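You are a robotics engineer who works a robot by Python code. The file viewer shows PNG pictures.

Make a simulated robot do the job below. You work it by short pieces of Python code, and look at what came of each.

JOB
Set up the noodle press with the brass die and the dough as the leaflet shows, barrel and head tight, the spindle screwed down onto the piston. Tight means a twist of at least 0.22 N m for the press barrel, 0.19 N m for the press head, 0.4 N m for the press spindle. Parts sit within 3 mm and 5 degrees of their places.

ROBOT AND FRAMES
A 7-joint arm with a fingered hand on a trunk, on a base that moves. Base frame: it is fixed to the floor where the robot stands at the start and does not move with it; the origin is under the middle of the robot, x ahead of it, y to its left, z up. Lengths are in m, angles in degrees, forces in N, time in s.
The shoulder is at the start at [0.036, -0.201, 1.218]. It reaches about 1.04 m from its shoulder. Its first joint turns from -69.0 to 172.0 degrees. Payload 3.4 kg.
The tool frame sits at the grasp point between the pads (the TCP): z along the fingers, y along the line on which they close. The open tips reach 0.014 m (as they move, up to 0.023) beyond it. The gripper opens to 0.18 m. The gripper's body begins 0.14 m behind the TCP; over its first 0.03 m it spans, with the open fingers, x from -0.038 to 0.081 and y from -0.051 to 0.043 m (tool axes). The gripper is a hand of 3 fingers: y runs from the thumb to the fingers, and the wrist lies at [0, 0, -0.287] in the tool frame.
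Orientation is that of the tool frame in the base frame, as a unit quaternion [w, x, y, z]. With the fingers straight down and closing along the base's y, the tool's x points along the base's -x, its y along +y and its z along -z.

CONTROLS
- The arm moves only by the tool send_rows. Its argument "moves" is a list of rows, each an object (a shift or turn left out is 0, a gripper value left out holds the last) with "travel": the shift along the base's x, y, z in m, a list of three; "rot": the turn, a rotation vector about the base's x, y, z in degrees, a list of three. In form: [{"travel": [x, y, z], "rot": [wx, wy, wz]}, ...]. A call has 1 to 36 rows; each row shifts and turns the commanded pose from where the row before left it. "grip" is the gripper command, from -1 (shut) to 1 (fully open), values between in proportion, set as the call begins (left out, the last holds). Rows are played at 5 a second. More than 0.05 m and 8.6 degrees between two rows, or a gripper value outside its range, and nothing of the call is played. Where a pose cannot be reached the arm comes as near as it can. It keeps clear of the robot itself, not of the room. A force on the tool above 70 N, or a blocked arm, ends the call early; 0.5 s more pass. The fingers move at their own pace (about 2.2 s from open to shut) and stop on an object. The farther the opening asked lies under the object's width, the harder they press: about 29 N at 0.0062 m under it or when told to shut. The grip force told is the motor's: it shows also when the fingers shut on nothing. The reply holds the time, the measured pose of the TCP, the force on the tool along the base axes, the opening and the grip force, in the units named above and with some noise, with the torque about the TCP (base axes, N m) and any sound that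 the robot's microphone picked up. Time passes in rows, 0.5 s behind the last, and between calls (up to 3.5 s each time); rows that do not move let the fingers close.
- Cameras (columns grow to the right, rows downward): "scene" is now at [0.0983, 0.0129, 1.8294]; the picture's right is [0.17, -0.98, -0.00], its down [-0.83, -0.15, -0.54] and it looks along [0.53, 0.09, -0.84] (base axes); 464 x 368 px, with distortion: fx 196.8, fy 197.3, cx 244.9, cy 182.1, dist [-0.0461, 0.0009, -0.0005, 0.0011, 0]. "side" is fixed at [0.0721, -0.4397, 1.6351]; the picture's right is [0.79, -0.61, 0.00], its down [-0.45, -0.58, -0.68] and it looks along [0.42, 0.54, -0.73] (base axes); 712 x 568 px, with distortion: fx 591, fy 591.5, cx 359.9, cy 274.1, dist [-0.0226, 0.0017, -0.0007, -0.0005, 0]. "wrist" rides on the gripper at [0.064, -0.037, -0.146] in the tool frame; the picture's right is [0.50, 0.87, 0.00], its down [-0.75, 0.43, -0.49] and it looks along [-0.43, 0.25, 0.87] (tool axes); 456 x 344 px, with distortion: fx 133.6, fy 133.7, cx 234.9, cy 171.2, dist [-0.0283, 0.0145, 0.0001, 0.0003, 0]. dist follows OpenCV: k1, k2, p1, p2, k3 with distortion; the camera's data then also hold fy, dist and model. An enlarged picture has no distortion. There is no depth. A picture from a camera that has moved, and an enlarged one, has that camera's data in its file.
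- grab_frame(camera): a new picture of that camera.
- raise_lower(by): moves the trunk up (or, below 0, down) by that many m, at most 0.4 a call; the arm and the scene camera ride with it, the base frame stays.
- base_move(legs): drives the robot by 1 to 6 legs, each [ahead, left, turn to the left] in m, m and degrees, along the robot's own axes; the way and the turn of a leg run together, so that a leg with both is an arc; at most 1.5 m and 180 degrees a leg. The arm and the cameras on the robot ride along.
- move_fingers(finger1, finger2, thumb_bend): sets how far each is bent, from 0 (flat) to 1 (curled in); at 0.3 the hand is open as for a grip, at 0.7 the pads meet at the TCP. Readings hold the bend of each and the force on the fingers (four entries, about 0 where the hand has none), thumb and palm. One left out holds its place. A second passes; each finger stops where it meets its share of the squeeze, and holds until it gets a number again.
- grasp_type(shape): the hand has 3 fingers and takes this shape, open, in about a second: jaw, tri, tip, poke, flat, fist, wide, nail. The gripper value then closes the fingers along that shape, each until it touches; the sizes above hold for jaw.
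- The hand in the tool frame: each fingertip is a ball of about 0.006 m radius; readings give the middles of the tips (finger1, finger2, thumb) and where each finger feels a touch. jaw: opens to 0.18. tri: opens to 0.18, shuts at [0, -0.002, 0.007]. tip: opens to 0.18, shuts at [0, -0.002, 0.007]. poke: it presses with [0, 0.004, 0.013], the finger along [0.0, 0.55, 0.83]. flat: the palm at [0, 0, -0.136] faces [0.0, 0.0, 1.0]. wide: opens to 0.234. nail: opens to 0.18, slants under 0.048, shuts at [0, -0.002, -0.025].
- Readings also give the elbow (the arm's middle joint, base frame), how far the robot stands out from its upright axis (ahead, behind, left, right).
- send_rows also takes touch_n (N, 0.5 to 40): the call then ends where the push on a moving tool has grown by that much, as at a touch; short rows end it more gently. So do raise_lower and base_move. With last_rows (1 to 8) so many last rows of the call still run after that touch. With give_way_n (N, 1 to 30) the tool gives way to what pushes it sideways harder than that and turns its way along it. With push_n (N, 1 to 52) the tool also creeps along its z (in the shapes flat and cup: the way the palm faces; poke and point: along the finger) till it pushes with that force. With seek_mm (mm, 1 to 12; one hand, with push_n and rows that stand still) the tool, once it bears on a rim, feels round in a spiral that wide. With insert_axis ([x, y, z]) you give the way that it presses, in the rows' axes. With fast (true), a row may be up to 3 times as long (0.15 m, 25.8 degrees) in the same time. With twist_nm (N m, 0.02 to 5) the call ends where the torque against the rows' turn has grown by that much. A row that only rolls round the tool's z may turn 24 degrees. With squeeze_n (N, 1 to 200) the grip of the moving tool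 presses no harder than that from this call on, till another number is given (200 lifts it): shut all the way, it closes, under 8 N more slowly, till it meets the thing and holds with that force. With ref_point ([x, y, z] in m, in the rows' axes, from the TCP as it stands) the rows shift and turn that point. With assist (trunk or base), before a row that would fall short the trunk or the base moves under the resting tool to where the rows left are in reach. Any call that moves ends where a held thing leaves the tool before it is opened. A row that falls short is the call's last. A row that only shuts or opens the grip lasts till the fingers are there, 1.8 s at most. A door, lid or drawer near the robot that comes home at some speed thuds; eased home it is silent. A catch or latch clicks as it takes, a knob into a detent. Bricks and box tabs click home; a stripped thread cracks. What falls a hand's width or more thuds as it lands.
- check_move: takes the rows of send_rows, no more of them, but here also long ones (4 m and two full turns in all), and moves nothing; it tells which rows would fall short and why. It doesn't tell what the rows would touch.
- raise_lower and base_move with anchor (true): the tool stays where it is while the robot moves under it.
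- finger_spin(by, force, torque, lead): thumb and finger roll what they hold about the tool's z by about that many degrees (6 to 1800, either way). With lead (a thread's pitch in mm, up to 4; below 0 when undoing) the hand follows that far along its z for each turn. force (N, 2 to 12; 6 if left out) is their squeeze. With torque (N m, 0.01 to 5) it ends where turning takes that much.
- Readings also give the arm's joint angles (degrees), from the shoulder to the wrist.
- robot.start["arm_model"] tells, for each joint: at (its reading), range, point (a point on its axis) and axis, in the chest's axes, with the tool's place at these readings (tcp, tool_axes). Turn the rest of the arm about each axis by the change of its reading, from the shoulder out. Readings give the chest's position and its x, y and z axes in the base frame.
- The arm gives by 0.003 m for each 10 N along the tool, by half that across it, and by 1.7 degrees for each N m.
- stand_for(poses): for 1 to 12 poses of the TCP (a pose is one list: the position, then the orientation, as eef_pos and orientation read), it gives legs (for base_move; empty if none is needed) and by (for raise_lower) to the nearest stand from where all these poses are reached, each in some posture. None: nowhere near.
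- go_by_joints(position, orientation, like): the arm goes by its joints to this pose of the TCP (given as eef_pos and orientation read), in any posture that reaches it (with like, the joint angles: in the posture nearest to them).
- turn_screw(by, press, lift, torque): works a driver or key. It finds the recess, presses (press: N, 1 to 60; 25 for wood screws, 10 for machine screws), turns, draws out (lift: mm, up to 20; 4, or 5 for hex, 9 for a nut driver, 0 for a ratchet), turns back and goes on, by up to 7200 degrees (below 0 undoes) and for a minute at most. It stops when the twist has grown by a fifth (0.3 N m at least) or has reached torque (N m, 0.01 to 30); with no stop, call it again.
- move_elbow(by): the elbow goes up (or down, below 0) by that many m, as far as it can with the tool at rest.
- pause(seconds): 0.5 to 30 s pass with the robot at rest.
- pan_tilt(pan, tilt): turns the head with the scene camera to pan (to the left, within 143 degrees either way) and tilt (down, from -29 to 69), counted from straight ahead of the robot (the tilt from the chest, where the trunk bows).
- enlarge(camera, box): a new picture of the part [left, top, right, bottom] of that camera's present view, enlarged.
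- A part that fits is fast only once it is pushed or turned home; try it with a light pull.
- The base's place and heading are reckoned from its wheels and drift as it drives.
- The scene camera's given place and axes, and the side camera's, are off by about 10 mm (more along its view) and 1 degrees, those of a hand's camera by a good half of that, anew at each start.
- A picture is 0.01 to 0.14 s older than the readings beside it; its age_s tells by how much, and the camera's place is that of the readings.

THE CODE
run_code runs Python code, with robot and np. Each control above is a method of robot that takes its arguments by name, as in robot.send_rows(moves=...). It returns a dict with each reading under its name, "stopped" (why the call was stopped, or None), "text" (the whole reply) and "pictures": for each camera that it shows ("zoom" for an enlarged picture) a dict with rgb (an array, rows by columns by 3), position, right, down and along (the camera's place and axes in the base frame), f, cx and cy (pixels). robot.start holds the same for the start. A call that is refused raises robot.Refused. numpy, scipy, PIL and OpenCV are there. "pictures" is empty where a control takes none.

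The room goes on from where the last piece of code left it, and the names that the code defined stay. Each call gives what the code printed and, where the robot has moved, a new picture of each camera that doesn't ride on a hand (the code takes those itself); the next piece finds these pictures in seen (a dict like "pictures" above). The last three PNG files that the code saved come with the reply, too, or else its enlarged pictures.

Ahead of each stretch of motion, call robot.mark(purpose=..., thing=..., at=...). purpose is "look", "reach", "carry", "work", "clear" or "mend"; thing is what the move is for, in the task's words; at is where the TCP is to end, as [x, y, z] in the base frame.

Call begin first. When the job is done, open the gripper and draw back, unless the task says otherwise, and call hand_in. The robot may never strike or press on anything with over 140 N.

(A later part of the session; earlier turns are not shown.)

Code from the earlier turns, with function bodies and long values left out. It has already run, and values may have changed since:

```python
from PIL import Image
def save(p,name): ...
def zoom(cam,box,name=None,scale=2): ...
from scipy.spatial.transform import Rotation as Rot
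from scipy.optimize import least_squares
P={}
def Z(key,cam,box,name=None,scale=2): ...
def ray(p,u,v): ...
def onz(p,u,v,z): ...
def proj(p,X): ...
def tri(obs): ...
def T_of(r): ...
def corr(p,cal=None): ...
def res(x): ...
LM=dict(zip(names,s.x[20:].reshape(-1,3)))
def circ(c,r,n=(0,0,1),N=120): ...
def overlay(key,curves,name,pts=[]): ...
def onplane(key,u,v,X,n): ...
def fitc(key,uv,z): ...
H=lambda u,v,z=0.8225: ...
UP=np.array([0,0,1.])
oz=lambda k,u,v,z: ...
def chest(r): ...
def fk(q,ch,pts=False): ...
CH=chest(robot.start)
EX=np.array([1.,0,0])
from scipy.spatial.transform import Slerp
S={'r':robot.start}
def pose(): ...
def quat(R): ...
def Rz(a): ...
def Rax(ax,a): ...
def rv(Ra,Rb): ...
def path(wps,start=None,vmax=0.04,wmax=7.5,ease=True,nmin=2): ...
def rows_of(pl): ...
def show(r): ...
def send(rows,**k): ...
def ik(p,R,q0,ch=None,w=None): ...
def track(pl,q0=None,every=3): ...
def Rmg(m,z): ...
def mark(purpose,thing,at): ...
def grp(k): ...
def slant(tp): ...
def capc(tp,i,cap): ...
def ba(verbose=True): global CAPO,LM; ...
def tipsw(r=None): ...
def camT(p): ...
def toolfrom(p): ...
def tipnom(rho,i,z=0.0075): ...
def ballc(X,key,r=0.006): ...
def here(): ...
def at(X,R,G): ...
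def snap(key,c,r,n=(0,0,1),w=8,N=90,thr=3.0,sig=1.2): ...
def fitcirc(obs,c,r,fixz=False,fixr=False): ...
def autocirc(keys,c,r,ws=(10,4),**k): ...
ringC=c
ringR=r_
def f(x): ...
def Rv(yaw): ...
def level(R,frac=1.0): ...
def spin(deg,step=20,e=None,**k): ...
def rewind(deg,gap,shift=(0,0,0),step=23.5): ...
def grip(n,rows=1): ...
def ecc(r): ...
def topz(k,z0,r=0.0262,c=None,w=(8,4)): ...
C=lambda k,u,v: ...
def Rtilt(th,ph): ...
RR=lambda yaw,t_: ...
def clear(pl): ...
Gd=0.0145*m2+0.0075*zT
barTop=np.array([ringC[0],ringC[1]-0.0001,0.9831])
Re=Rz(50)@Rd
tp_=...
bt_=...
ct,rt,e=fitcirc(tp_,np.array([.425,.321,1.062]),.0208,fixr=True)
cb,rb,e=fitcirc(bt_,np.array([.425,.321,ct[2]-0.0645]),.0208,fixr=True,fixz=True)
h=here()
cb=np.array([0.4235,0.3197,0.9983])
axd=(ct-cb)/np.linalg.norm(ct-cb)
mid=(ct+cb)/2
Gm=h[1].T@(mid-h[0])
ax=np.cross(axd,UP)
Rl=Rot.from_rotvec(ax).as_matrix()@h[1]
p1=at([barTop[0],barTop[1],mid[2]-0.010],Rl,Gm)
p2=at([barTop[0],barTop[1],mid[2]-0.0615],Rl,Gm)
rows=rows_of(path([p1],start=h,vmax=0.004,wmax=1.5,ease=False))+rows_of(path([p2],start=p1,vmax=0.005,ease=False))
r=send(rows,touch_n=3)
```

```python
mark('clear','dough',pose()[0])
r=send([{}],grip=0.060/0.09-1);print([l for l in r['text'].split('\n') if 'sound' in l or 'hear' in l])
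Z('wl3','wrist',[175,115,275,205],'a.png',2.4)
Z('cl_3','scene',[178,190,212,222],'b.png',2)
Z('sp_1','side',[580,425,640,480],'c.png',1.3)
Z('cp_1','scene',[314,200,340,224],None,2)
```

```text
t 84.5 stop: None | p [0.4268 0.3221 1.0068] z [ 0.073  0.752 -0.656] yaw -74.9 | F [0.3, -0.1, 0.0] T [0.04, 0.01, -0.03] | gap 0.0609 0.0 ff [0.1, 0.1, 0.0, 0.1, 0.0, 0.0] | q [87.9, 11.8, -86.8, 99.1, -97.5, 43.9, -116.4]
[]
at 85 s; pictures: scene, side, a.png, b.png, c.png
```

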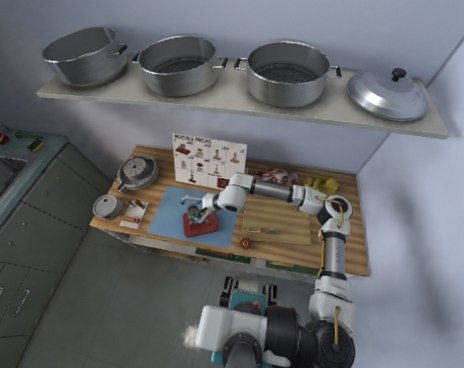

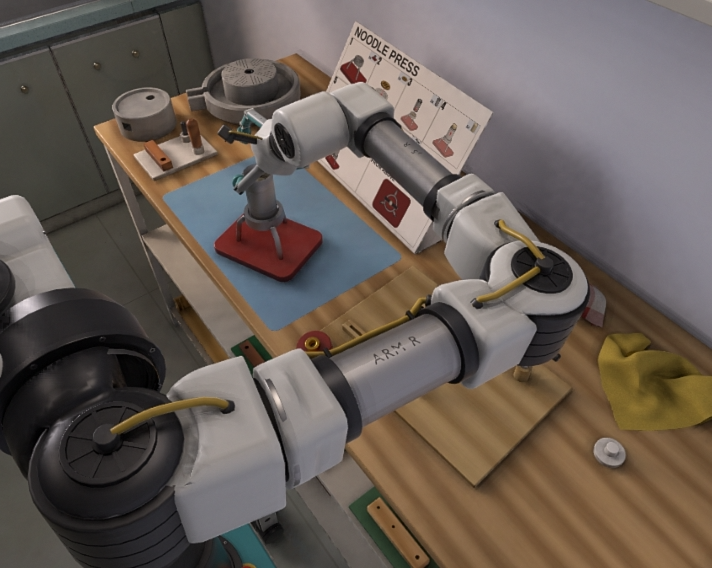

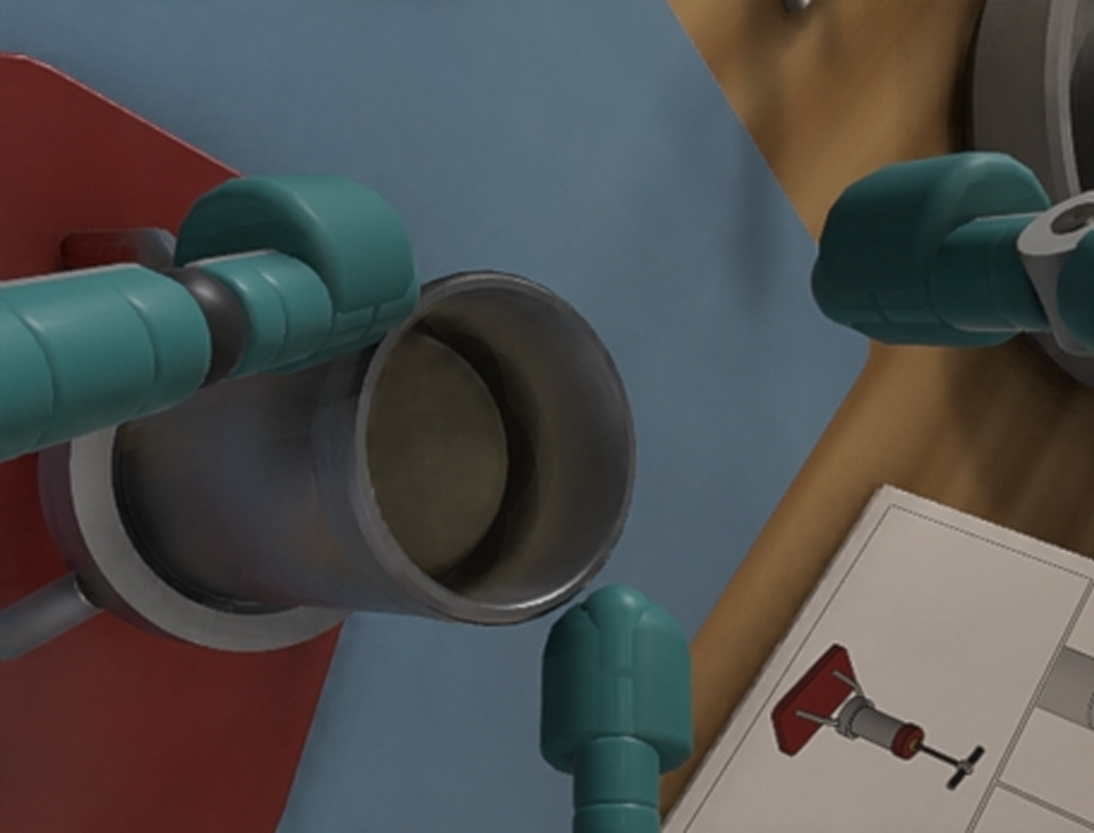

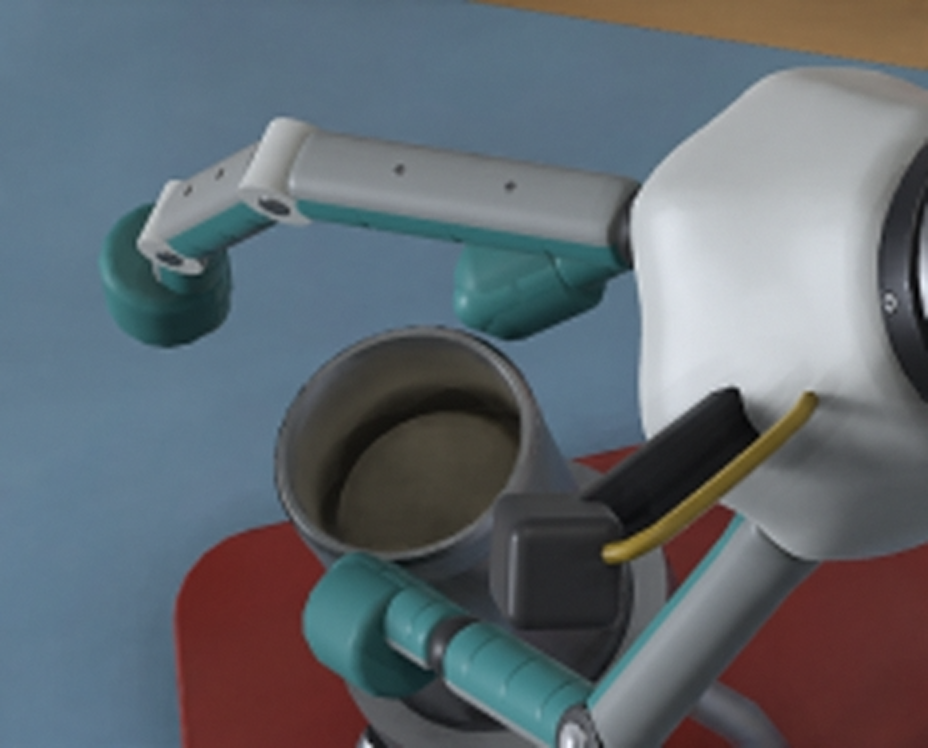

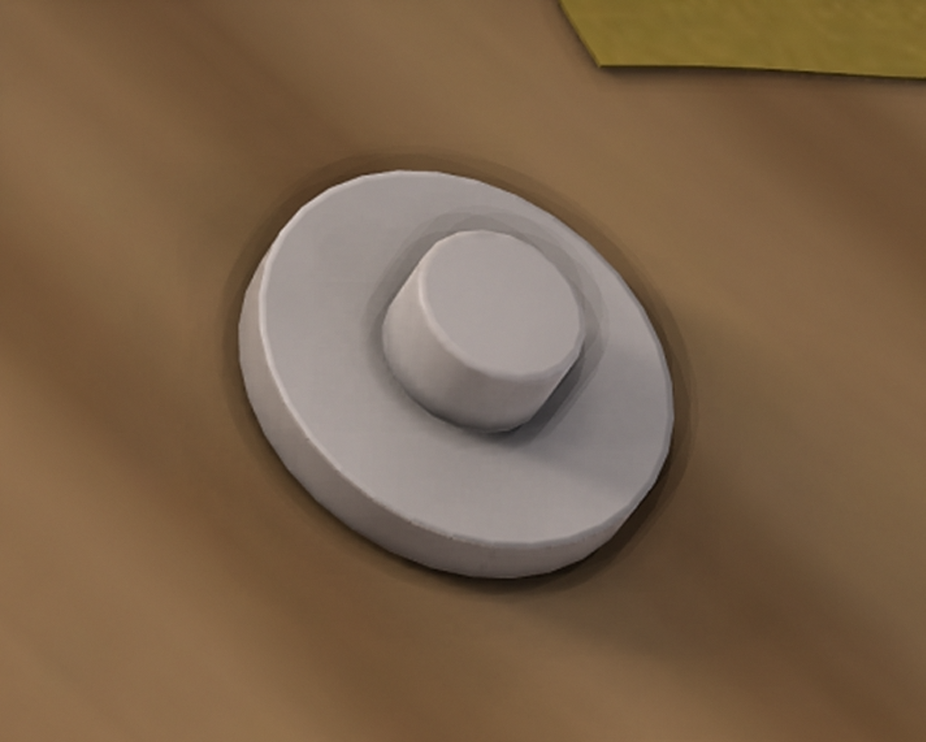

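```python
dd={'wl3':np.array([(420,334),(470,365),(507,450),(490,530),(440,574)]),'cl_3':np.array([(335,530),(360,460),(420,415),(470,410),(515,437)])}
print('dough top',fitcirc(dd,np.array([.425,.321,.955]),.0208,fixr=True))
kt=fitcirc({'sp_1':np.array([(420,285),(470,231),(540,250),(584,325),(520,375),(455,350)])},np.array([.597,-.359,.8205]),.009,fixz=True);print('knob top',kt)
def zfit(k,uv,c):
    def f(x):
        return [(np.linalg.norm(oz(k,u,v,x[0])[:2]-c[:2])-x[1])*1000 for u,v in uv]
    return least_squares(f,[c[2],.02],x_scale=1e-3).x
print('disc top',zfit('sp_1',[(262,310),(310,205),(400,171),(600,255),(673,420),(610,525),(500,545),(380,505),(295,420)],kt[0]))
print('disc bottom',zfit('sp_1',[(240,350),(300,485),(400,555),(500,578),(600,548)],kt[0]))
print('knob bottom',zfit('sp_1',[(385,340),(420,403),(490,431),(525,421)],kt[0]))
pisC=kt[0]
h=here()
for yaw in [-75,-100]:
    Rq=Rv(yaw);sl=Slerp([0,1],Rot.from_matrix([h[1],Rq]))
    pl=path([(h[0]+[0,-0.03,0.03],sl(.05).as_matrix()),(np.array([.56,-.1,1.0]),sl(.7).as_matrix()),(np.array([.597,-.359,.88]),Rq),(np.array([.597,-.359,.822]),Rq)],start=h)
    q=track(pl,every=5)
q=np.array(q)
for q3 in [-80,-70,-60,-50,-40,-30]:
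    f=lambda x: np.r_[(fk(x,CH)[0]-[.597,-.359,.822])*1000,rv(fk(x,CH)[1],Rv(-100)),x[2]-q3]
    q=least_squares(f,q).x;print(q.round(0),fk(q,CH,True)[2][3][0])
print('right wall',onplane('shelf',1003,305,[0.9,0,0],EX),onplane('shelf',832,510,[0.9,0,0],EX),onplane('shelf',1110,185,[0.9,0,0],EX),oz('shelf',864,747,.8))
```

```text
dough top (array([0.4239, 0.3199, 0.9549]), 0.0208, 0.06306186060315438)
knob top (array([ 0.598 , -0.3597,  0.8205]), np.float64(0.00863333957646886), 0.0351736896924389)
disc top [0.8074 0.0221]
disc bottom [0.7998 0.0222]
knob bottom [0.808  0.0089]
0 [  88.   12.  -87.   99.  -97.   44. -117.] elbow [ 0.42 -0.25  1.18] wrist [0.41 0.11 1.19]  
5 [  94.   25.  -85.  105.  -86.   57. -122.] elbow [ 0.4  -0.33  1.22] wrist [0.43 0.02 1.26]  
10 [  96.   39.  -87.   98.  -77.   73. -142.] elbow [ 0.35 -0.42  1.24] wrist [ 0.51 -0.1   1.28]  
15 [  98.   51.  -91.   88.  -80.   85. -159.] elbow [ 0.31 -0.48  1.24] wrist [ 0.56 -0.24  1.26]  
20 [  93.   57.  -96.   76.  -87.   84. -176.] elbow [ 0.27 -0.51  1.21] wrist [ 0.6  -0.36  1.18] LIM 
23 [  88.   56.  -98.   74.  -90.   77. -176.] elbow [ 0.28 -0.5   1.19] wrist [ 0.6  -0.36  1.11] LIM 
0 [  88.   12.  -87.   99.  -97.   44. -117.] elbow [ 0.42 -0.25  1.18] wrist [0.41 0.11 1.19]  
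5 [  95.   25.  -85.  106.  -88.   57. -114.] elbow [ 0.4  -0.34  1.23] wrist [0.42 0.02 1.26]  
10 [  97.   40.  -88.  100.  -80.   72. -126.] elbow [ 0.35 -0.43  1.24] wrist [ 0.5  -0.1   1.28]  
15 [  99.   51.  -92.   90.  -81.   83. -138.] elbow [ 0.3  -0.48  1.24] wrist [ 0.56 -0.23  1.26]  
20 [  94.   57.  -97.   77.  -87.   83. -152.] elbow [ 0.27 -0.51  1.22] wrist [ 0.59 -0.36  1.18]  
23 [  88.   55.  -99.   74.  -89.   77. -151.] elbow [ 0.28 -0.5   1.19] wrist [ 0.6  -0.36  1.11]  
[  76.   55.  -80.   73.  -98.   84. -152.] [ 0.2715 -0.4985  1.153 ]
[  70.   55.  -70.   73. -103.   87. -153.] [ 0.2682 -0.4959  1.1324]
[  64.   53.  -60.   74. -108.   91. -154.] [ 0.2653 -0.4911  1.111 ]
[  59.   51.  -50.   74. -113.   95. -155.] [ 0.2629 -0.4838  1.0887]
[  54.   48.  -40.   75. -119.  100. -157.] [ 0.2611 -0.4734  1.0653]
[  49.   45.  -30.   75. -126.  104. -160.] [ 0.2602 -0.459   1.0407]
right wall [ 0.9    -0.557   1.3979] [ 0.9    -0.5625  0.806 ] [ 0.9    -0.5634  1.5634] [ 0.2981 -0.555   0.8   ]
at 85 s; pictures: none, as the robot has not moved
```

```python
def ikq3(p,R,q3,q0):
    f=lambda x: np.r_[(fk(x,CH)[0]-p)*1000,rv(fk(x,CH)[1],R),x[2]-q3]
    s=least_squares(f,q0);return s.x,s.cost
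CH=chest(S['r'])
for z in [0.822,0.88]:
    q=np.array([88,55,-99,74,-89,77,-151.])
    for q3 in [-110,-120,-130,-140,-145]:
        q,c=ikq3(np.array([.598,-.3597,z]),Rv(-100),q3,q);print(z,q.round(0),fk(q,CH,True)[2][3][0],round(c,3))
for p in [[.4253,.3206,1.0],[.35,.057,.83],[.59,-.189,.93]]:
    q=np.array([100,-21,-93,57,-82,89,-100.])
    for q3 in [-90,-110,-130]:
        q,c=ikq3(np.array(p),Rv(-100),q3,q);print(p,q.round(0),fk(q,CH,True)[2][3][0],round(c,3))
```

```text
0.822 [  95.   54. -110.   74.  -84.   73. -152.] [ 0.2858 -0.4981  1.2125] 0.0
0.822 [ 101.   53. -120.   74.  -78.   68. -152.] [ 0.2912 -0.4931  1.2333] 0.0
0.822 [ 106.   51. -130.   74.  -73.   64. -154.] [ 0.2973 -0.4855  1.2548] 0.0
0.822 [ 111.   48. -140.   75.  -66.   60. -155.] [ 0.3044 -0.4748  1.277 ] 0.0
0.822 [ 113.   46. -145.   75.  -62.   57. -157.] [ 0.3083 -0.4681  1.2883] 0.0
0.88 [ 101.   56. -110.   76.  -82.   78. -151.] [ 0.2789 -0.5031  1.2373] 0.0
0.88 [ 107.   54. -120.   76.  -77.   74. -152.] [ 0.2821 -0.4982  1.2587] 0.0
0.88 [ 112.   52. -130.   76.  -72.   70. -153.] [ 0.286  -0.4909  1.2809] 0.0
0.88 [ 118.   49. -140.   77.  -65.   65. -155.] [ 0.2908 -0.4804  1.3041] 0.0
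0.88 [ 120.   47. -145.   77.  -62.   63. -156.] [ 0.2937 -0.4737  1.3161] 0.0
[0.4253, 0.3206, 1.0] [102. -21. -90.  56. -81.  92. -93.] [ 0.3801 -0.0329  1.2696] 0.0
[0.4253, 0.3206, 1.0] [ 115.  -23. -110.   57.  -57.   79.  -97.] [ 0.3594 -0.0274  1.3376] 0.0
[0.4253, 0.3206, 1.0] [ 130.  -28. -130.   62.  -28.   67. -108.] [ 0.3139 -0.0033  1.3978] 0.0
[0.35, 0.057, 0.83] [  78.   19.  -90.  111. -105.   91.  -78.] [ 0.3995 -0.2965  1.121 ] 0.0
[0.35, 0.057, 0.83] [  97.   15. -110.  111.  -93.   71.  -74.] [ 0.4165 -0.2733  1.2344] 0.0
[0.35, 0.057, 0.83] [ 116.    5. -130.  111.  -77.   48.  -77.] [ 0.3998 -0.2094  1.3494] 0.0
[0.59, -0.189, 0.93] [  93.   43.  -90.   83.  -90.   90. -130.] [ 0.3395 -0.443   1.2164] 0.0
[0.59, -0.189, 0.93] [ 106.   42. -110.   83.  -79.   80. -131.] [ 0.3392 -0.4366  1.2731] 0.0
[0.59, -0.189, 0.93] [ 118.   37. -130.   84.  -67.   69. -134.] [ 0.3383 -0.4155  1.3312] 0.0
at 85 s; pictures: none, as the robot has not moved
```

```python
h=here();st=((h[0]+pose()[0])/2,h[1])
Rq=Rv(-85);sl=Slerp([0,1],Rot.from_matrix([st[1],Rq]))
pl=path([(st[0]+[0,-0.025,0.03],sl(.06).as_matrix()),(np.array([.49,.12,1.02]),sl(.6).as_matrix()),(np.array([.56,-.07,0.99]),Rq)],start=st,vmax=0.038,wmax=7)
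print(len(pl),clear(pl));q=track(pl,every=5)
rows=rows_of(pl);c=robot.check_move(moves=rows)['text'];print(c)
if 'every row is in reach' in c:
    mark('reach','piston',[pisC[0],pisC[1],0.822])
    r=send(rows);print(r['elbow'],r['stands out'])
    Z('cm_0','scene',[100,120,380,280],None,2)
    r=show(robot.base_move(legs=[[0,0.14,0]],anchor=True));print(r['text'])
```

```text
15 0.1948547957616706
0 [  88.   12.  -87.   99.  -97.   44. -117.] elbow [ 0.42 -0.25  1.18] wrist [0.41 0.11 1.19]  
5 [  97.   20.  -87.  100.  -85.   63. -116.] elbow [ 0.41 -0.3   1.25] wrist [0.43 0.05 1.27]  
10 [ 102.   28.  -92.   92.  -79.   81. -125.] elbow [ 0.39 -0.35  1.27] wrist [ 0.51 -0.02  1.29]  
14 [ 104.   31.  -97.   86.  -81.   89. -131.] elbow [ 0.38 -0.38  1.28] wrist [ 0.56 -0.07  1.28]  
every row is in reach
fingertips at the last pose, as now bent (base frame): [[0.576, -0.037, 0.983], [0.582, -0.101, 0.982], [0.523, -0.074, 0.983]]
t 87.9 stop: None | p [ 0.559  -0.0717  0.9886] z [ 0.004 -0.001 -1.   ] yaw -84.6 | F [0.4, 0.2, -0.1] T [0.0, 0.04, -0.02] | gap 0.0609 0.0 ff [0.1, 0.1, 0.0, 0.0, 0.1, 0.0] | q [103.3, 31.5, -96.9, 86.4, -81.5, 89.2, -131.0]
[0.3745, -0.3776, 1.2771] [0.661, 0.255, 0.237, 0.455]
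t 91.4 stop: None | p [ 0.5604 -0.0726  0.9886] z [ 0.002 -0.004 -1.   ] yaw -84.9 | F [-0.4, 0.3, -0.4] T [0.0, -0.01, 0.03] | gap 0.0609 0.1 ff [0.0, 0.0, 0.0, 0.0, 0.0, 0.1] | q [103.1, 48.1, -96.2, 89.9, -83.7, 91.5, -143.6]
time_s: 91.4
eef_pos: [0.5604, -0.0726, 0.9886]
orientation: [0.002, 0.675, 0.738, -0.001]
ft_force: [-0.4, 0.3, -0.4]
wrist_torque: [0.0, -0.01, 0.03]
finger_gap: 0.0609
gripper_force: 0.1
shape: jaw
bend: [0.57, 0.56, 0.57]
finger forces: [0.0, 0.0, 0.0, 0.0, 0.0, 0.1]
fingertips: [[0.0324, 0.0187, 0.008], [-0.0317, 0.0186, 0.008], [0.0004, -0.0367, 0.007]]
joint angles: [103.1, 48.1, -96.2, 89.9, -83.7, 91.5, -143.6]
elbow: [0.3138, -0.3289, 1.2685]
trunk travel left (down, up): [-0.328, 0.214]
robot x, y, heading: [-0.0026, 0.1423, -0.2]
stands out: [0.651, 0.256, 0.25, 0.547]
chest position: [0.02, 0.1335, 1.2219]
chest axes: [[0.9986, -0.0004, -0.0534], [0.0007, 1.0, 0.0042], [0.0534, -0.0042, 0.9986]]
head pan, tilt: [10.0, 57.1]
at 91 s; pictures: scene, side, 201_zoom.png
```

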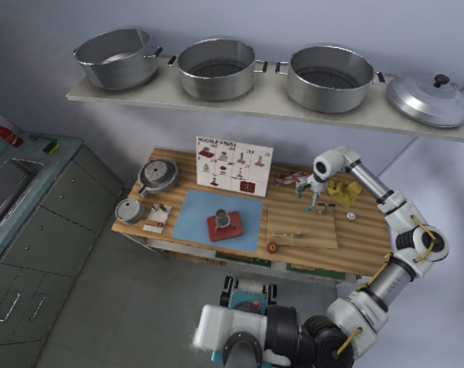

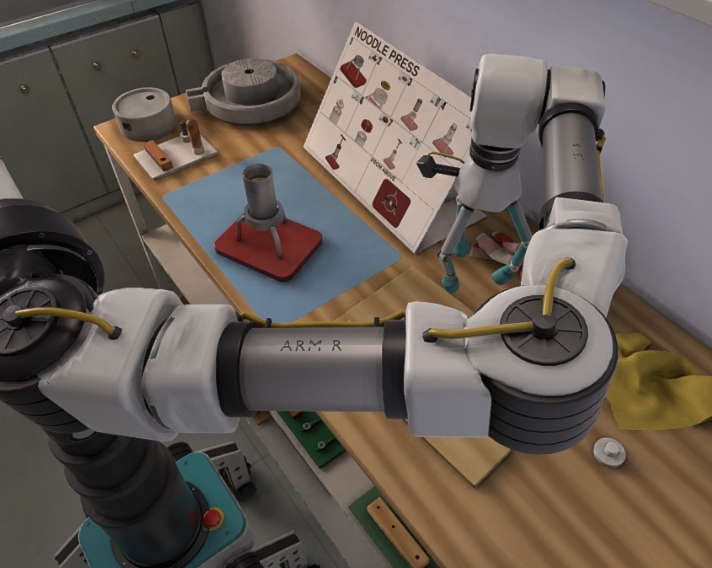

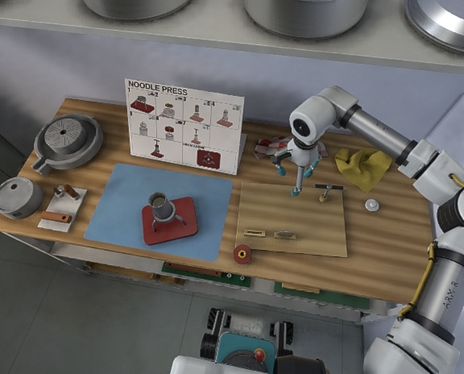

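```python
Z('cm_1','scene',[200,198,250,244],None,2)
Z('cm_2','scene',[308,190,362,230],None,2)
Z('cm_3','scene',[258,228,310,258],None,2)
Z('wm_1','wrist',[40,40,300,300],None,2.6)
Z('sm_1','side',[222,150,302,240],None,1.5);print(P['sm_1']['position'],P['sk_2']['position'])
print('ring',autocirc(['cm_1'],ringC,ringR,fixz=True,fixr=True,ws=(25,8,4)),'ref',ringC)
overlay('cm_1',[circ(ringC,ringR),circ(barTop,.0262)],'a.png',[LM['legL'],LM['legR']])
overlay('cm_2',[circ([*pisC[:2],.8074],.0222)],'b.png',[pisC,LM['spindle'],LM['cloth']])
overlay('wm_1',[circ([*pisC[:2],.8074],.0222)],'c.png',[pisC,LM['spindle'],LM['cloth'],LM['bNR'],LM['hR'],LM['h2R'],LM['head']])
```

```text
[ 0.0721 -0.4397  1.6351] [ 0.0721 -0.4397  1.6351]
ring (array([0.4259, 0.322 , 0.8964]), np.float64(0.035979542223987415), 0.07260467390846764) ref [0.4254 0.3207 0.8964]
at 91 s; pictures: a.png, b.png, c.png
```

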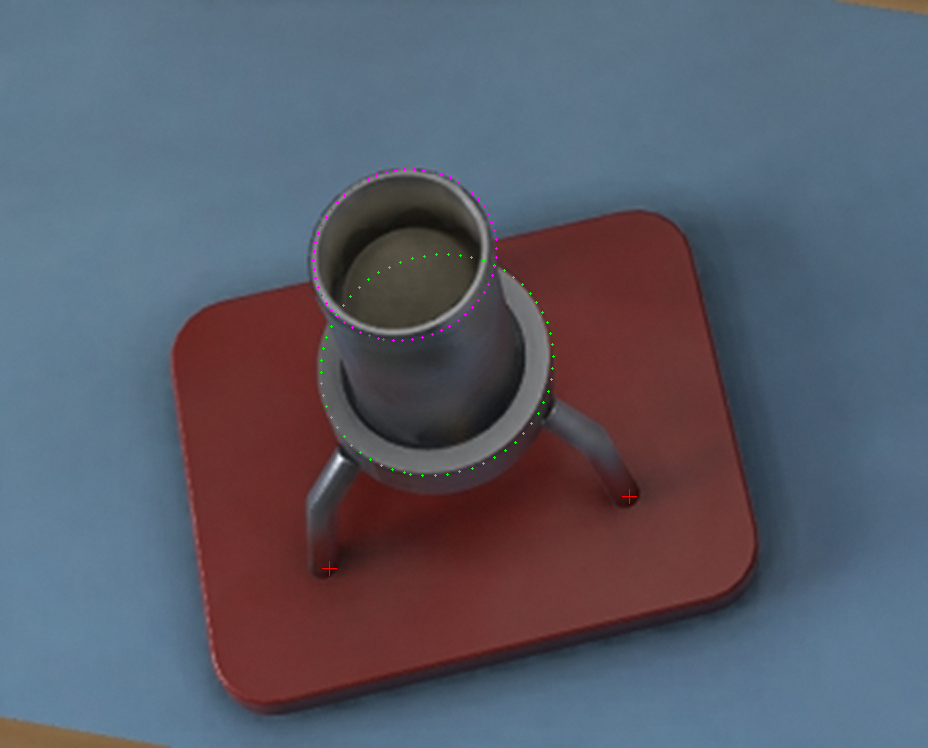

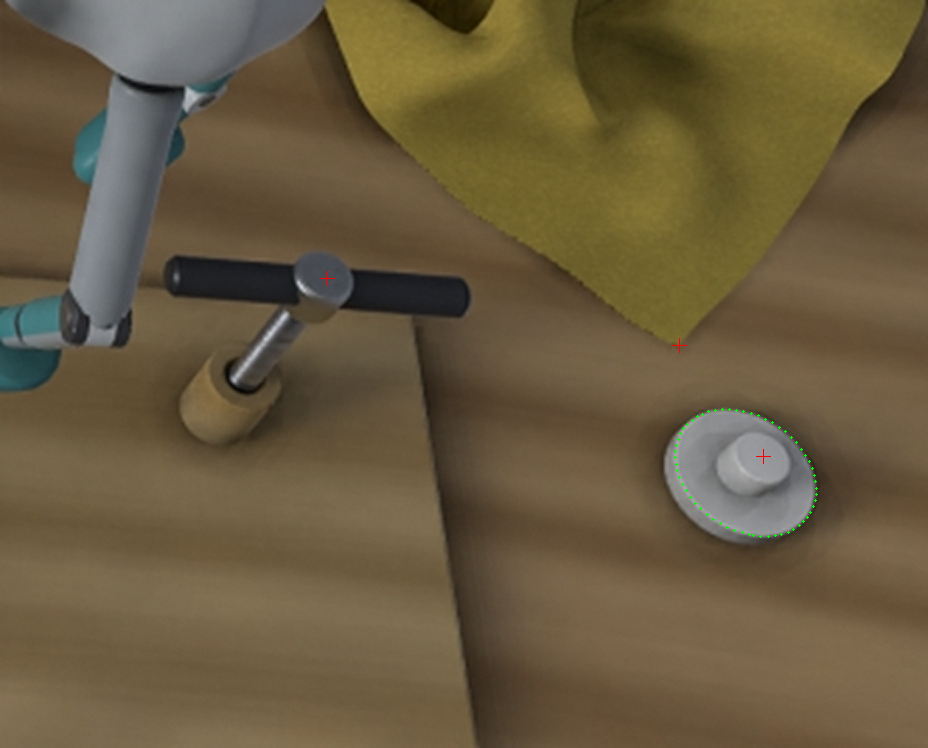

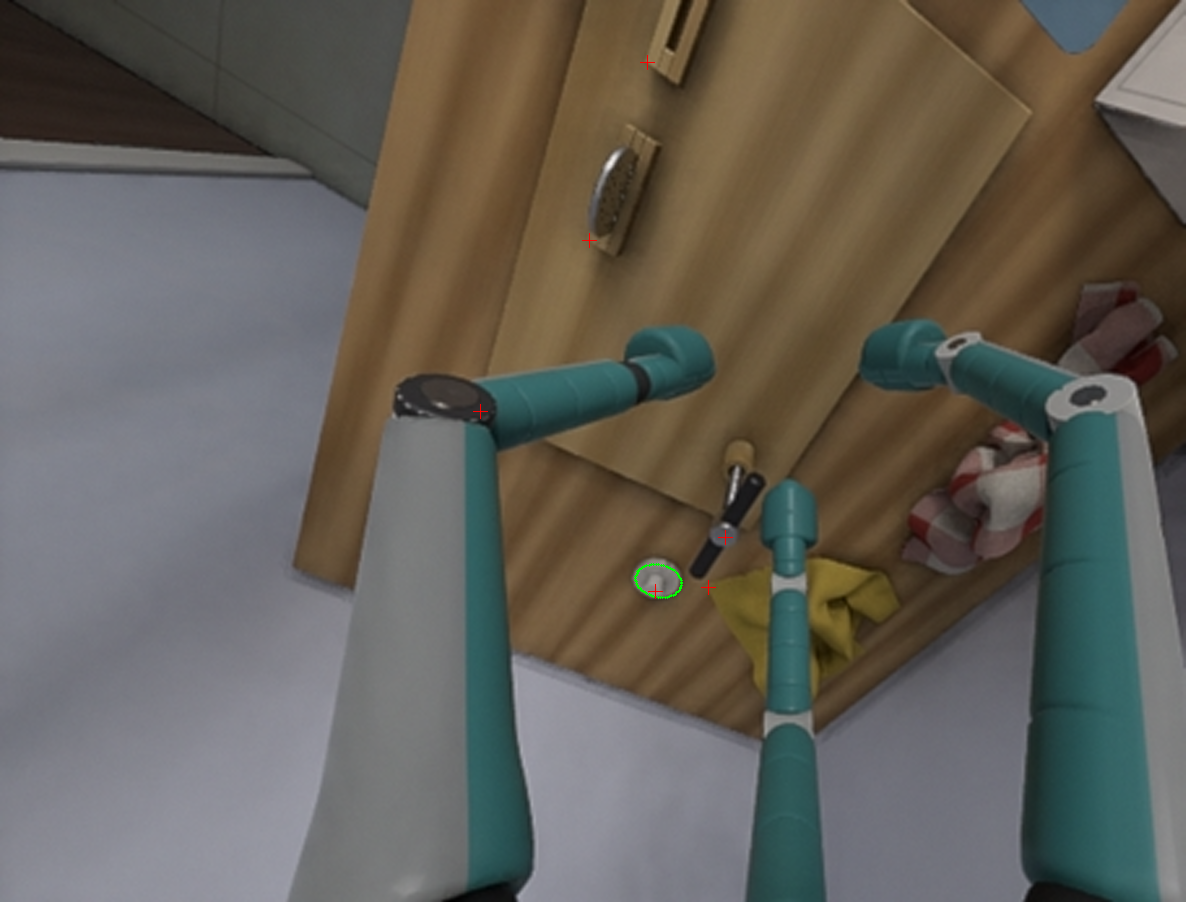

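```python
h=here();st=((h[0]+pose()[0])/2,Rv(-85))
Rq=Rv(-95);pp=np.array([pisC[0],pisC[1]+0.0007,0.845])
pl=path([(np.array([.585,-.25,0.98]),Rv(-91)),(pp+[0,0.01,0.06],Rq),(pp,Rq)],start=st,vmax=0.036,wmax=7)
print(len(pl));q=track(pl,every=3)
rows=rows_of(pl);c=robot.check_move(moves=rows)['text'];print(c)
ey=min(fk(q,chest(S['r']),True)[2][3][0][1],0)
if 'every row is in reach' in c and ey>-0.42:
    mark('reach','piston',[pp[0],pp[1],0.8225])
    r=send(rows,grip=0.036/0.09-1);print(r['elbow'],r['stands out'],r['fingertips'])
    Z('wn1','wrist',[190,105,280,195],None,2.4)
    a=autocirc(['wn1'],np.array([pp[0],pp[1],.8074]),.0222,fixz=True,fixr=True,ws=(12,4));print(a)
    h=here();print(h[0])
    overlay('wn1',[circ(a[0],.0222),circ([*a[0][:2],.8205],.0087)],'a.png',list(tipsw()))
```

```text
14
0 [ 103.   48.  -96.   89.  -84.   91. -144.] elbow [ 0.31 -0.33  1.26] wrist [ 0.56 -0.07  1.27]  
3 [ 103.   54.  -97.   86.  -84.   92. -151.] elbow [ 0.29 -0.36  1.26] wrist [ 0.57 -0.15  1.27]  
6 [ 103.   59.  -97.   78.  -86.   92. -161.] elbow [ 0.26 -0.38  1.25] wrist [ 0.58 -0.24  1.27]  
9 [  99.   62.  -99.   67.  -86.   88. -171.] elbow [ 0.25 -0.39  1.24] wrist [ 0.6  -0.33  1.22]  
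12 [  91.   61. -100.   61.  -85.   80. -175.] elbow [ 0.25 -0.39  1.21] wrist [ 0.6  -0.36  1.15] LIM 
13 [  90.   61. -100.   61.  -85.   78. -176.] elbow [ 0.25 -0.39  1.2 ] wrist [ 0.6  -0.36  1.13] LIM 
would fall short: row 10, 11, 12 (row 10: joint 7 at its end (1 is at the shoulder); short by 0.013 m and 0.0 degrees; another posture of the arm reaches the last pose; with assist the robot looks for a place from which the rows are in reach)
fingertips at the last pose, as now bent (base frame): [[0.619, -0.328, 0.84], [0.614, -0.392, 0.839], [0.561, -0.356, 0.84]]
at 91 s; pictures: scene, side
```

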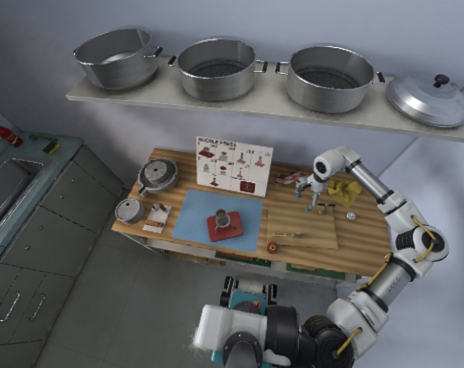

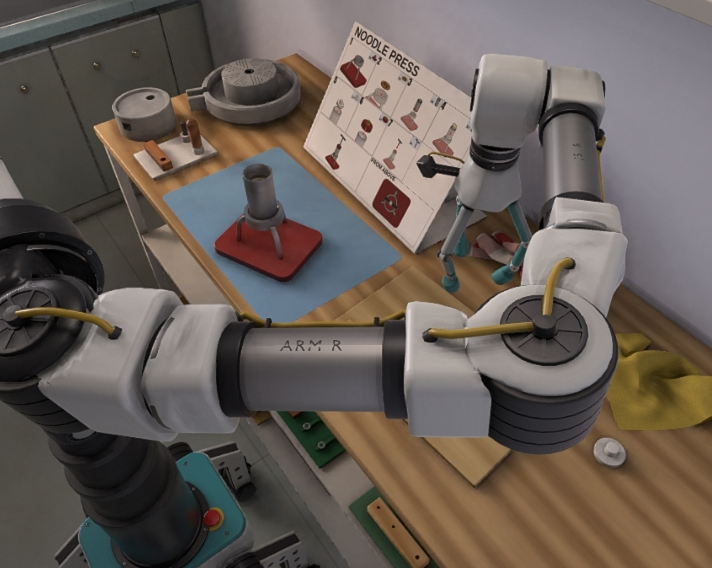

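```python
Rq=Rv(-115)
pl=path([(np.array([.585,-.25,0.98]),Rv(-103)),(pp+[0,0.01,0.06],Rv(-113)),(pp,Rq)],start=st,vmax=0.036,wmax=7)
q=track(pl,every=6)
rows=rows_of(pl);c=robot.check_move(moves=rows)['text'];print(c)
if 'every row is in reach' in c:
    mark('reach','piston',[pp[0],pp[1],0.8225])
    r=send(rows,grip=0.036/0.09-1);print(r['elbow'],r['stands out'],r['fingertips'])
    Z('wn1','wrist',[190,105,280,195],None,2.4)
    a=autocirc(['wn1'],np.array([pp[0],pp[1],.8074]),.0222,fixz=True,fixr=True,ws=(12,4));print(a)
    h=here();print(h[0])
    overlay('wn1',[circ(a[0],.0222),circ([*a[0][:2],.8205],.0087)],'a.png',list(tipsw()))
```

```text
0 [ 103.   48.  -96.   89.  -84.   91. -144.] elbow [ 0.31 -0.33  1.26] wrist [ 0.56 -0.07  1.27]  
6 [ 103.   59.  -98.   78.  -85.   92. -150.] elbow [ 0.26 -0.38  1.25] wrist [ 0.58 -0.24  1.27]  
12 [  91.   61. -100.   61.  -85.   79. -156.] elbow [ 0.25 -0.39  1.21] wrist [ 0.6  -0.36  1.15]  
13 [  90.   61. -101.   61.  -85.   78. -156.] elbow [ 0.25 -0.39  1.2 ] wrist [ 0.6  -0.36  1.13]  
every row is in reach
fingertips at the last pose, as now bent (base frame): [[0.628, -0.337, 0.84], [0.602, -0.396, 0.839], [0.565, -0.343, 0.84]]
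t 95.4 stop: None | p [ 0.598  -0.3587  0.8473] z [-0.001 -0.01  -1.   ] yaw -114.9 | F [0.2, 0.0, 0.5] T [0.0, 0.01, -0.02] | gap 0.035 0.0 ff [0.1, 0.0, 0.0, 0.0, 0.0, 0.0] | q [91.8, 61.6, -101.6, 62.2, -85.4, 78.5, -154.8]
[0.247, -0.3861, 1.208] [0.662, 0.257, 0.25, 0.62] [[0.0203, 0.0119, 0.0083], [-0.021, 0.0121, 0.0076], [-0.001, -0.0239, 0.0081]]
(array([ 0.5979, -0.3597,  0.8074]), 0.0222, 0.03041361463589423)
[ 0.5984 -0.358   0.8461]
at 95 s; pictures: scene, side, a.png
```

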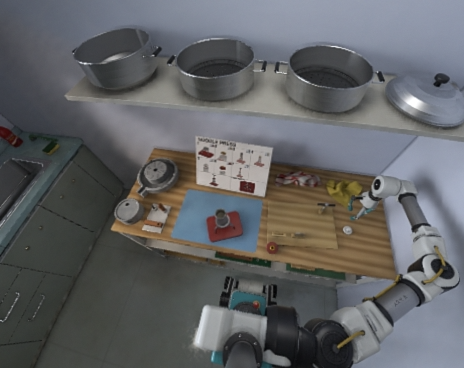

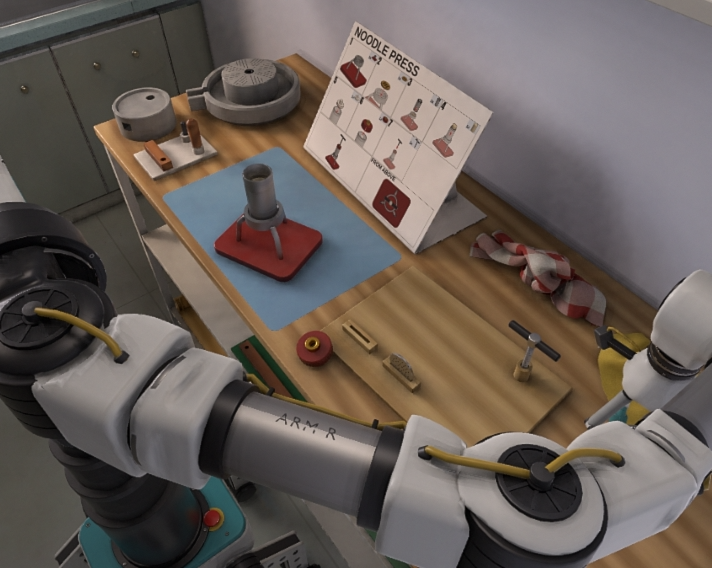

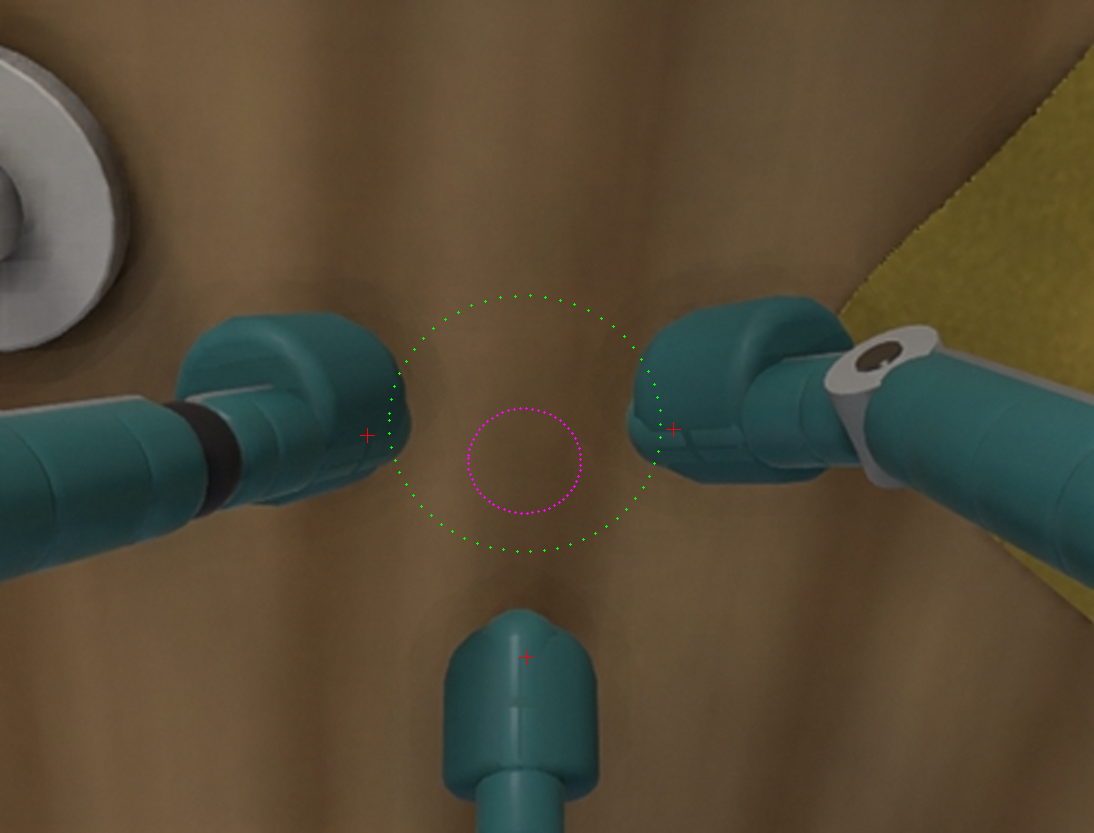

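```python
print(r['text'])
Z('wn2','wrist',[130,70,260,190],'a.png',2.4)
Z('cn_2','scene',[315,195,385,250],'b.png',2.2)
p=robot.grab_frame(camera='wrist')['pictures']['wrist'];Image.fromarray(p['rgb']).resize((912,688),Image.BICUBIC).save('c.png')
```

```text
time_s: 95.4
eef_pos: [0.598, -0.3587, 0.8473]
orientation: [0.004, 0.843, 0.538, -0.003]
ft_force: [0.2, 0.0, 0.5]
wrist_torque: [0.0, 0.01, -0.02]
finger_gap: 0.035
gripper_force: 0.0
shape: jaw
bend: [0.62, 0.62, 0.62]
finger forces: [0.1, 0.0, 0.0, 0.0, 0.0, 0.0]
fingertips: [[0.0203, 0.0119, 0.0083], [-0.021, 0.0121, 0.0076], [-0.001, -0.0239, 0.0081]]
joint angles: [91.8, 61.6, -101.6, 62.2, -85.4, 78.5, -154.8]
elbow: [0.247, -0.3861, 1.208]
joints allow a turn about the tool's z of: [330.0, -10.0]
trunk travel left (down, up): [-0.328, 0.214]
robot x, y, heading: [-0.0026, 0.1423, -0.2]
stands out: [0.662, 0.257, 0.25, 0.62]
chest position: [0.0199, 0.1322, 1.2201]
chest axes: [[0.9985, -0.0003, -0.0548], [0.0006, 1.0, 0.006], [0.0548, -0.0061, 0.9985]]
head pan, tilt: [10.0, 57.1]
at 95 s; pictures: a.png, b.png, c.png
```

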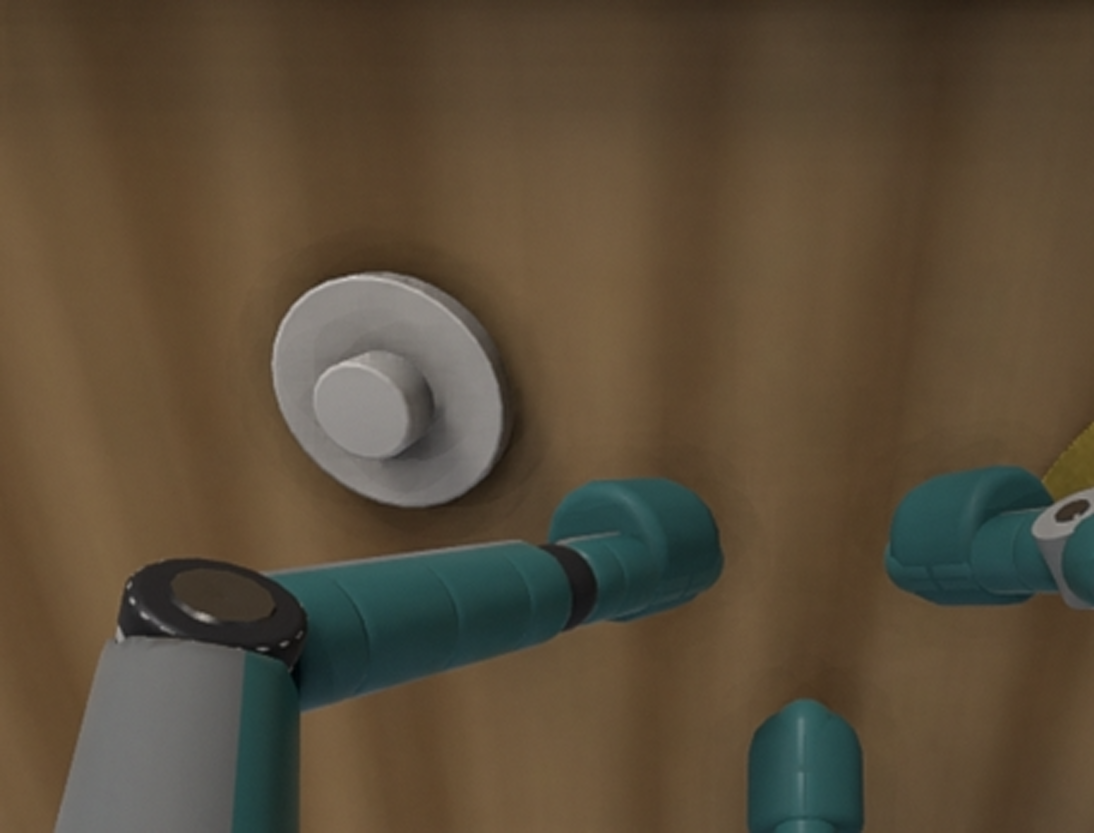

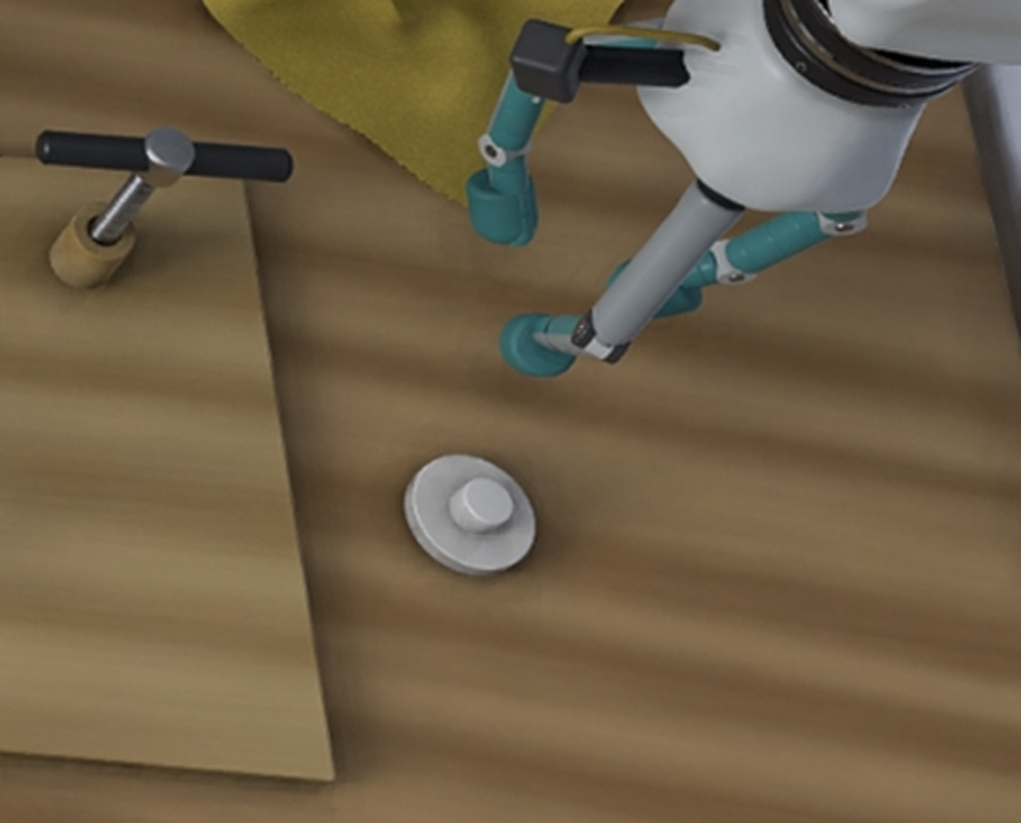

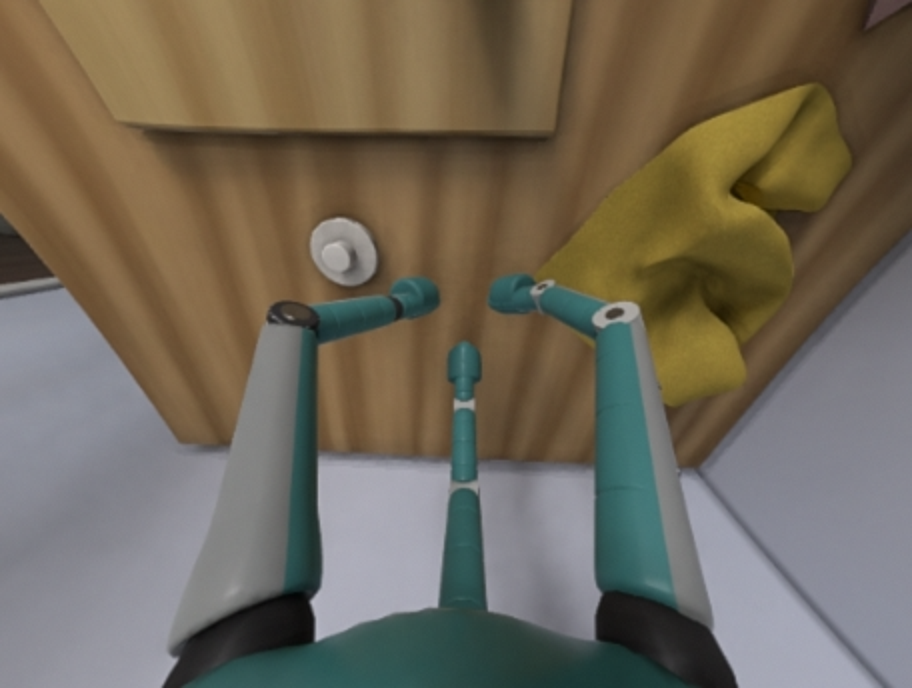

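```python
X,e=tri([C('wn2',361,410),C('cn_2',487,501)]);print(X,e)
c0=oz('wn2',361,410,.8205)
a=autocirc(['wn2'],np.array([c0[0],c0[1],.8074]),.0222,fixz=True,fixr=True,ws=(10,4));print(c0,a)
pisC=np.array([a[0][0],a[0][1],.8205])
h=here();st=((h[0]+pose()[0])/2,h[1])
Rq=Rv(-115);pp=np.array([pisC[0],pisC[1],0.838])
pl=path([(pp+[0.015,-0.004,0.008],Rq),(pp,Rq)],start=st,vmax=0.022)
q=track(pl,every=3)
rows=rows_of(pl);c=robot.check_move(moves=rows)['text'];print(c)
```

```text
[ 0.5117 -0.3311  0.8201] [0.0005, 0.0005]
[ 0.5121 -0.3305  0.8205] (array([ 0.5119, -0.331 ,  0.8074]), 0.0222, 0.06093140866388416)
0 [  91.   61. -102.   61.  -85.   78. -155.] elbow [ 0.25 -0.39  1.2 ] wrist [ 0.6  -0.36  1.13]  
3 [  92.   67. -102.   72.  -87.   78. -150.] elbow [ 0.22 -0.41  1.21] wrist [ 0.56 -0.34  1.13]  
6 [  92.   72. -103.   82.  -89.   77. -145.] elbow [ 0.18 -0.43  1.21] wrist [ 0.52 -0.33  1.13]  
7 [  92.   73. -103.   84.  -89.   77. -145.] elbow [ 0.18 -0.43  1.21] wrist [ 0.51 -0.33  1.13]  
every row is in reach
fingertips at the last pose, as now bent (base frame): [[0.532, -0.317, 0.832], [0.514, -0.355, 0.832], [0.49, -0.321, 0.831]]
at 95 s; pictures: scene, side
```

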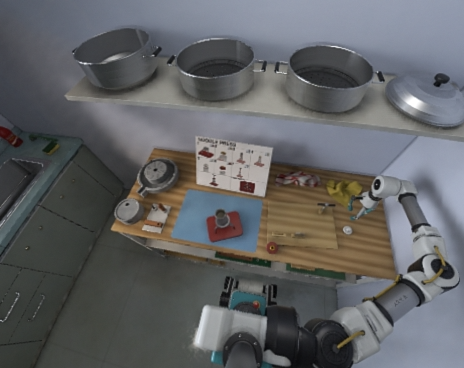

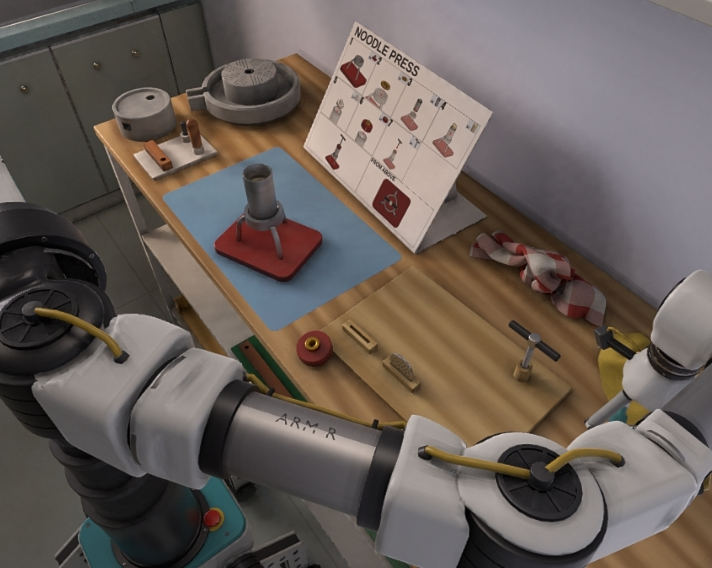

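```python
mark('reach','piston',[pp[0],pp[1],0.8225])
r=send(rows);print(r['elbow'],r['stands out'])
Z('wn3','wrist',[190,105,280,195],None,2.4)
a=autocirc(['wn3'],np.array([pp[0],pp[1],.8074]),.0222,fixz=True,fixr=True,ws=(12,4));print(a)
h=here();print(h[0],level(h[1]))
overlay('wn3',[circ(a[0],.0222),circ([*a[0][:2],.8205],.0087)],'a.png',list(tipsw()))
```

```text
t 97.4 stop: None | p [ 0.5124 -0.3317  0.8375] z [-0.001  0.002 -1.   ] yaw -114.9 | F [-0.2, 1.1, -0.3] T [-0.03, 0.01, -0.03] | gap 0.035 0.0 ff [0.0, 0.0, 0.0, 0.0, 0.0, 0.0] | q [91.3, 73.5, -101.2, 84.1, -89.5, 77.3, -144.5]
[0.1753, -0.4215, 1.2097] [0.575, 0.257, 0.25, 0.634]
(array([ 0.5104, -0.3295,  0.8074]), 0.0222, 0.0939820193668478)
[ 0.5107 -0.3284  0.8361] [-0.0592435125204532, -0.18149265513406238, 0.0]
at 97 s; pictures: scene, side, a.png
```

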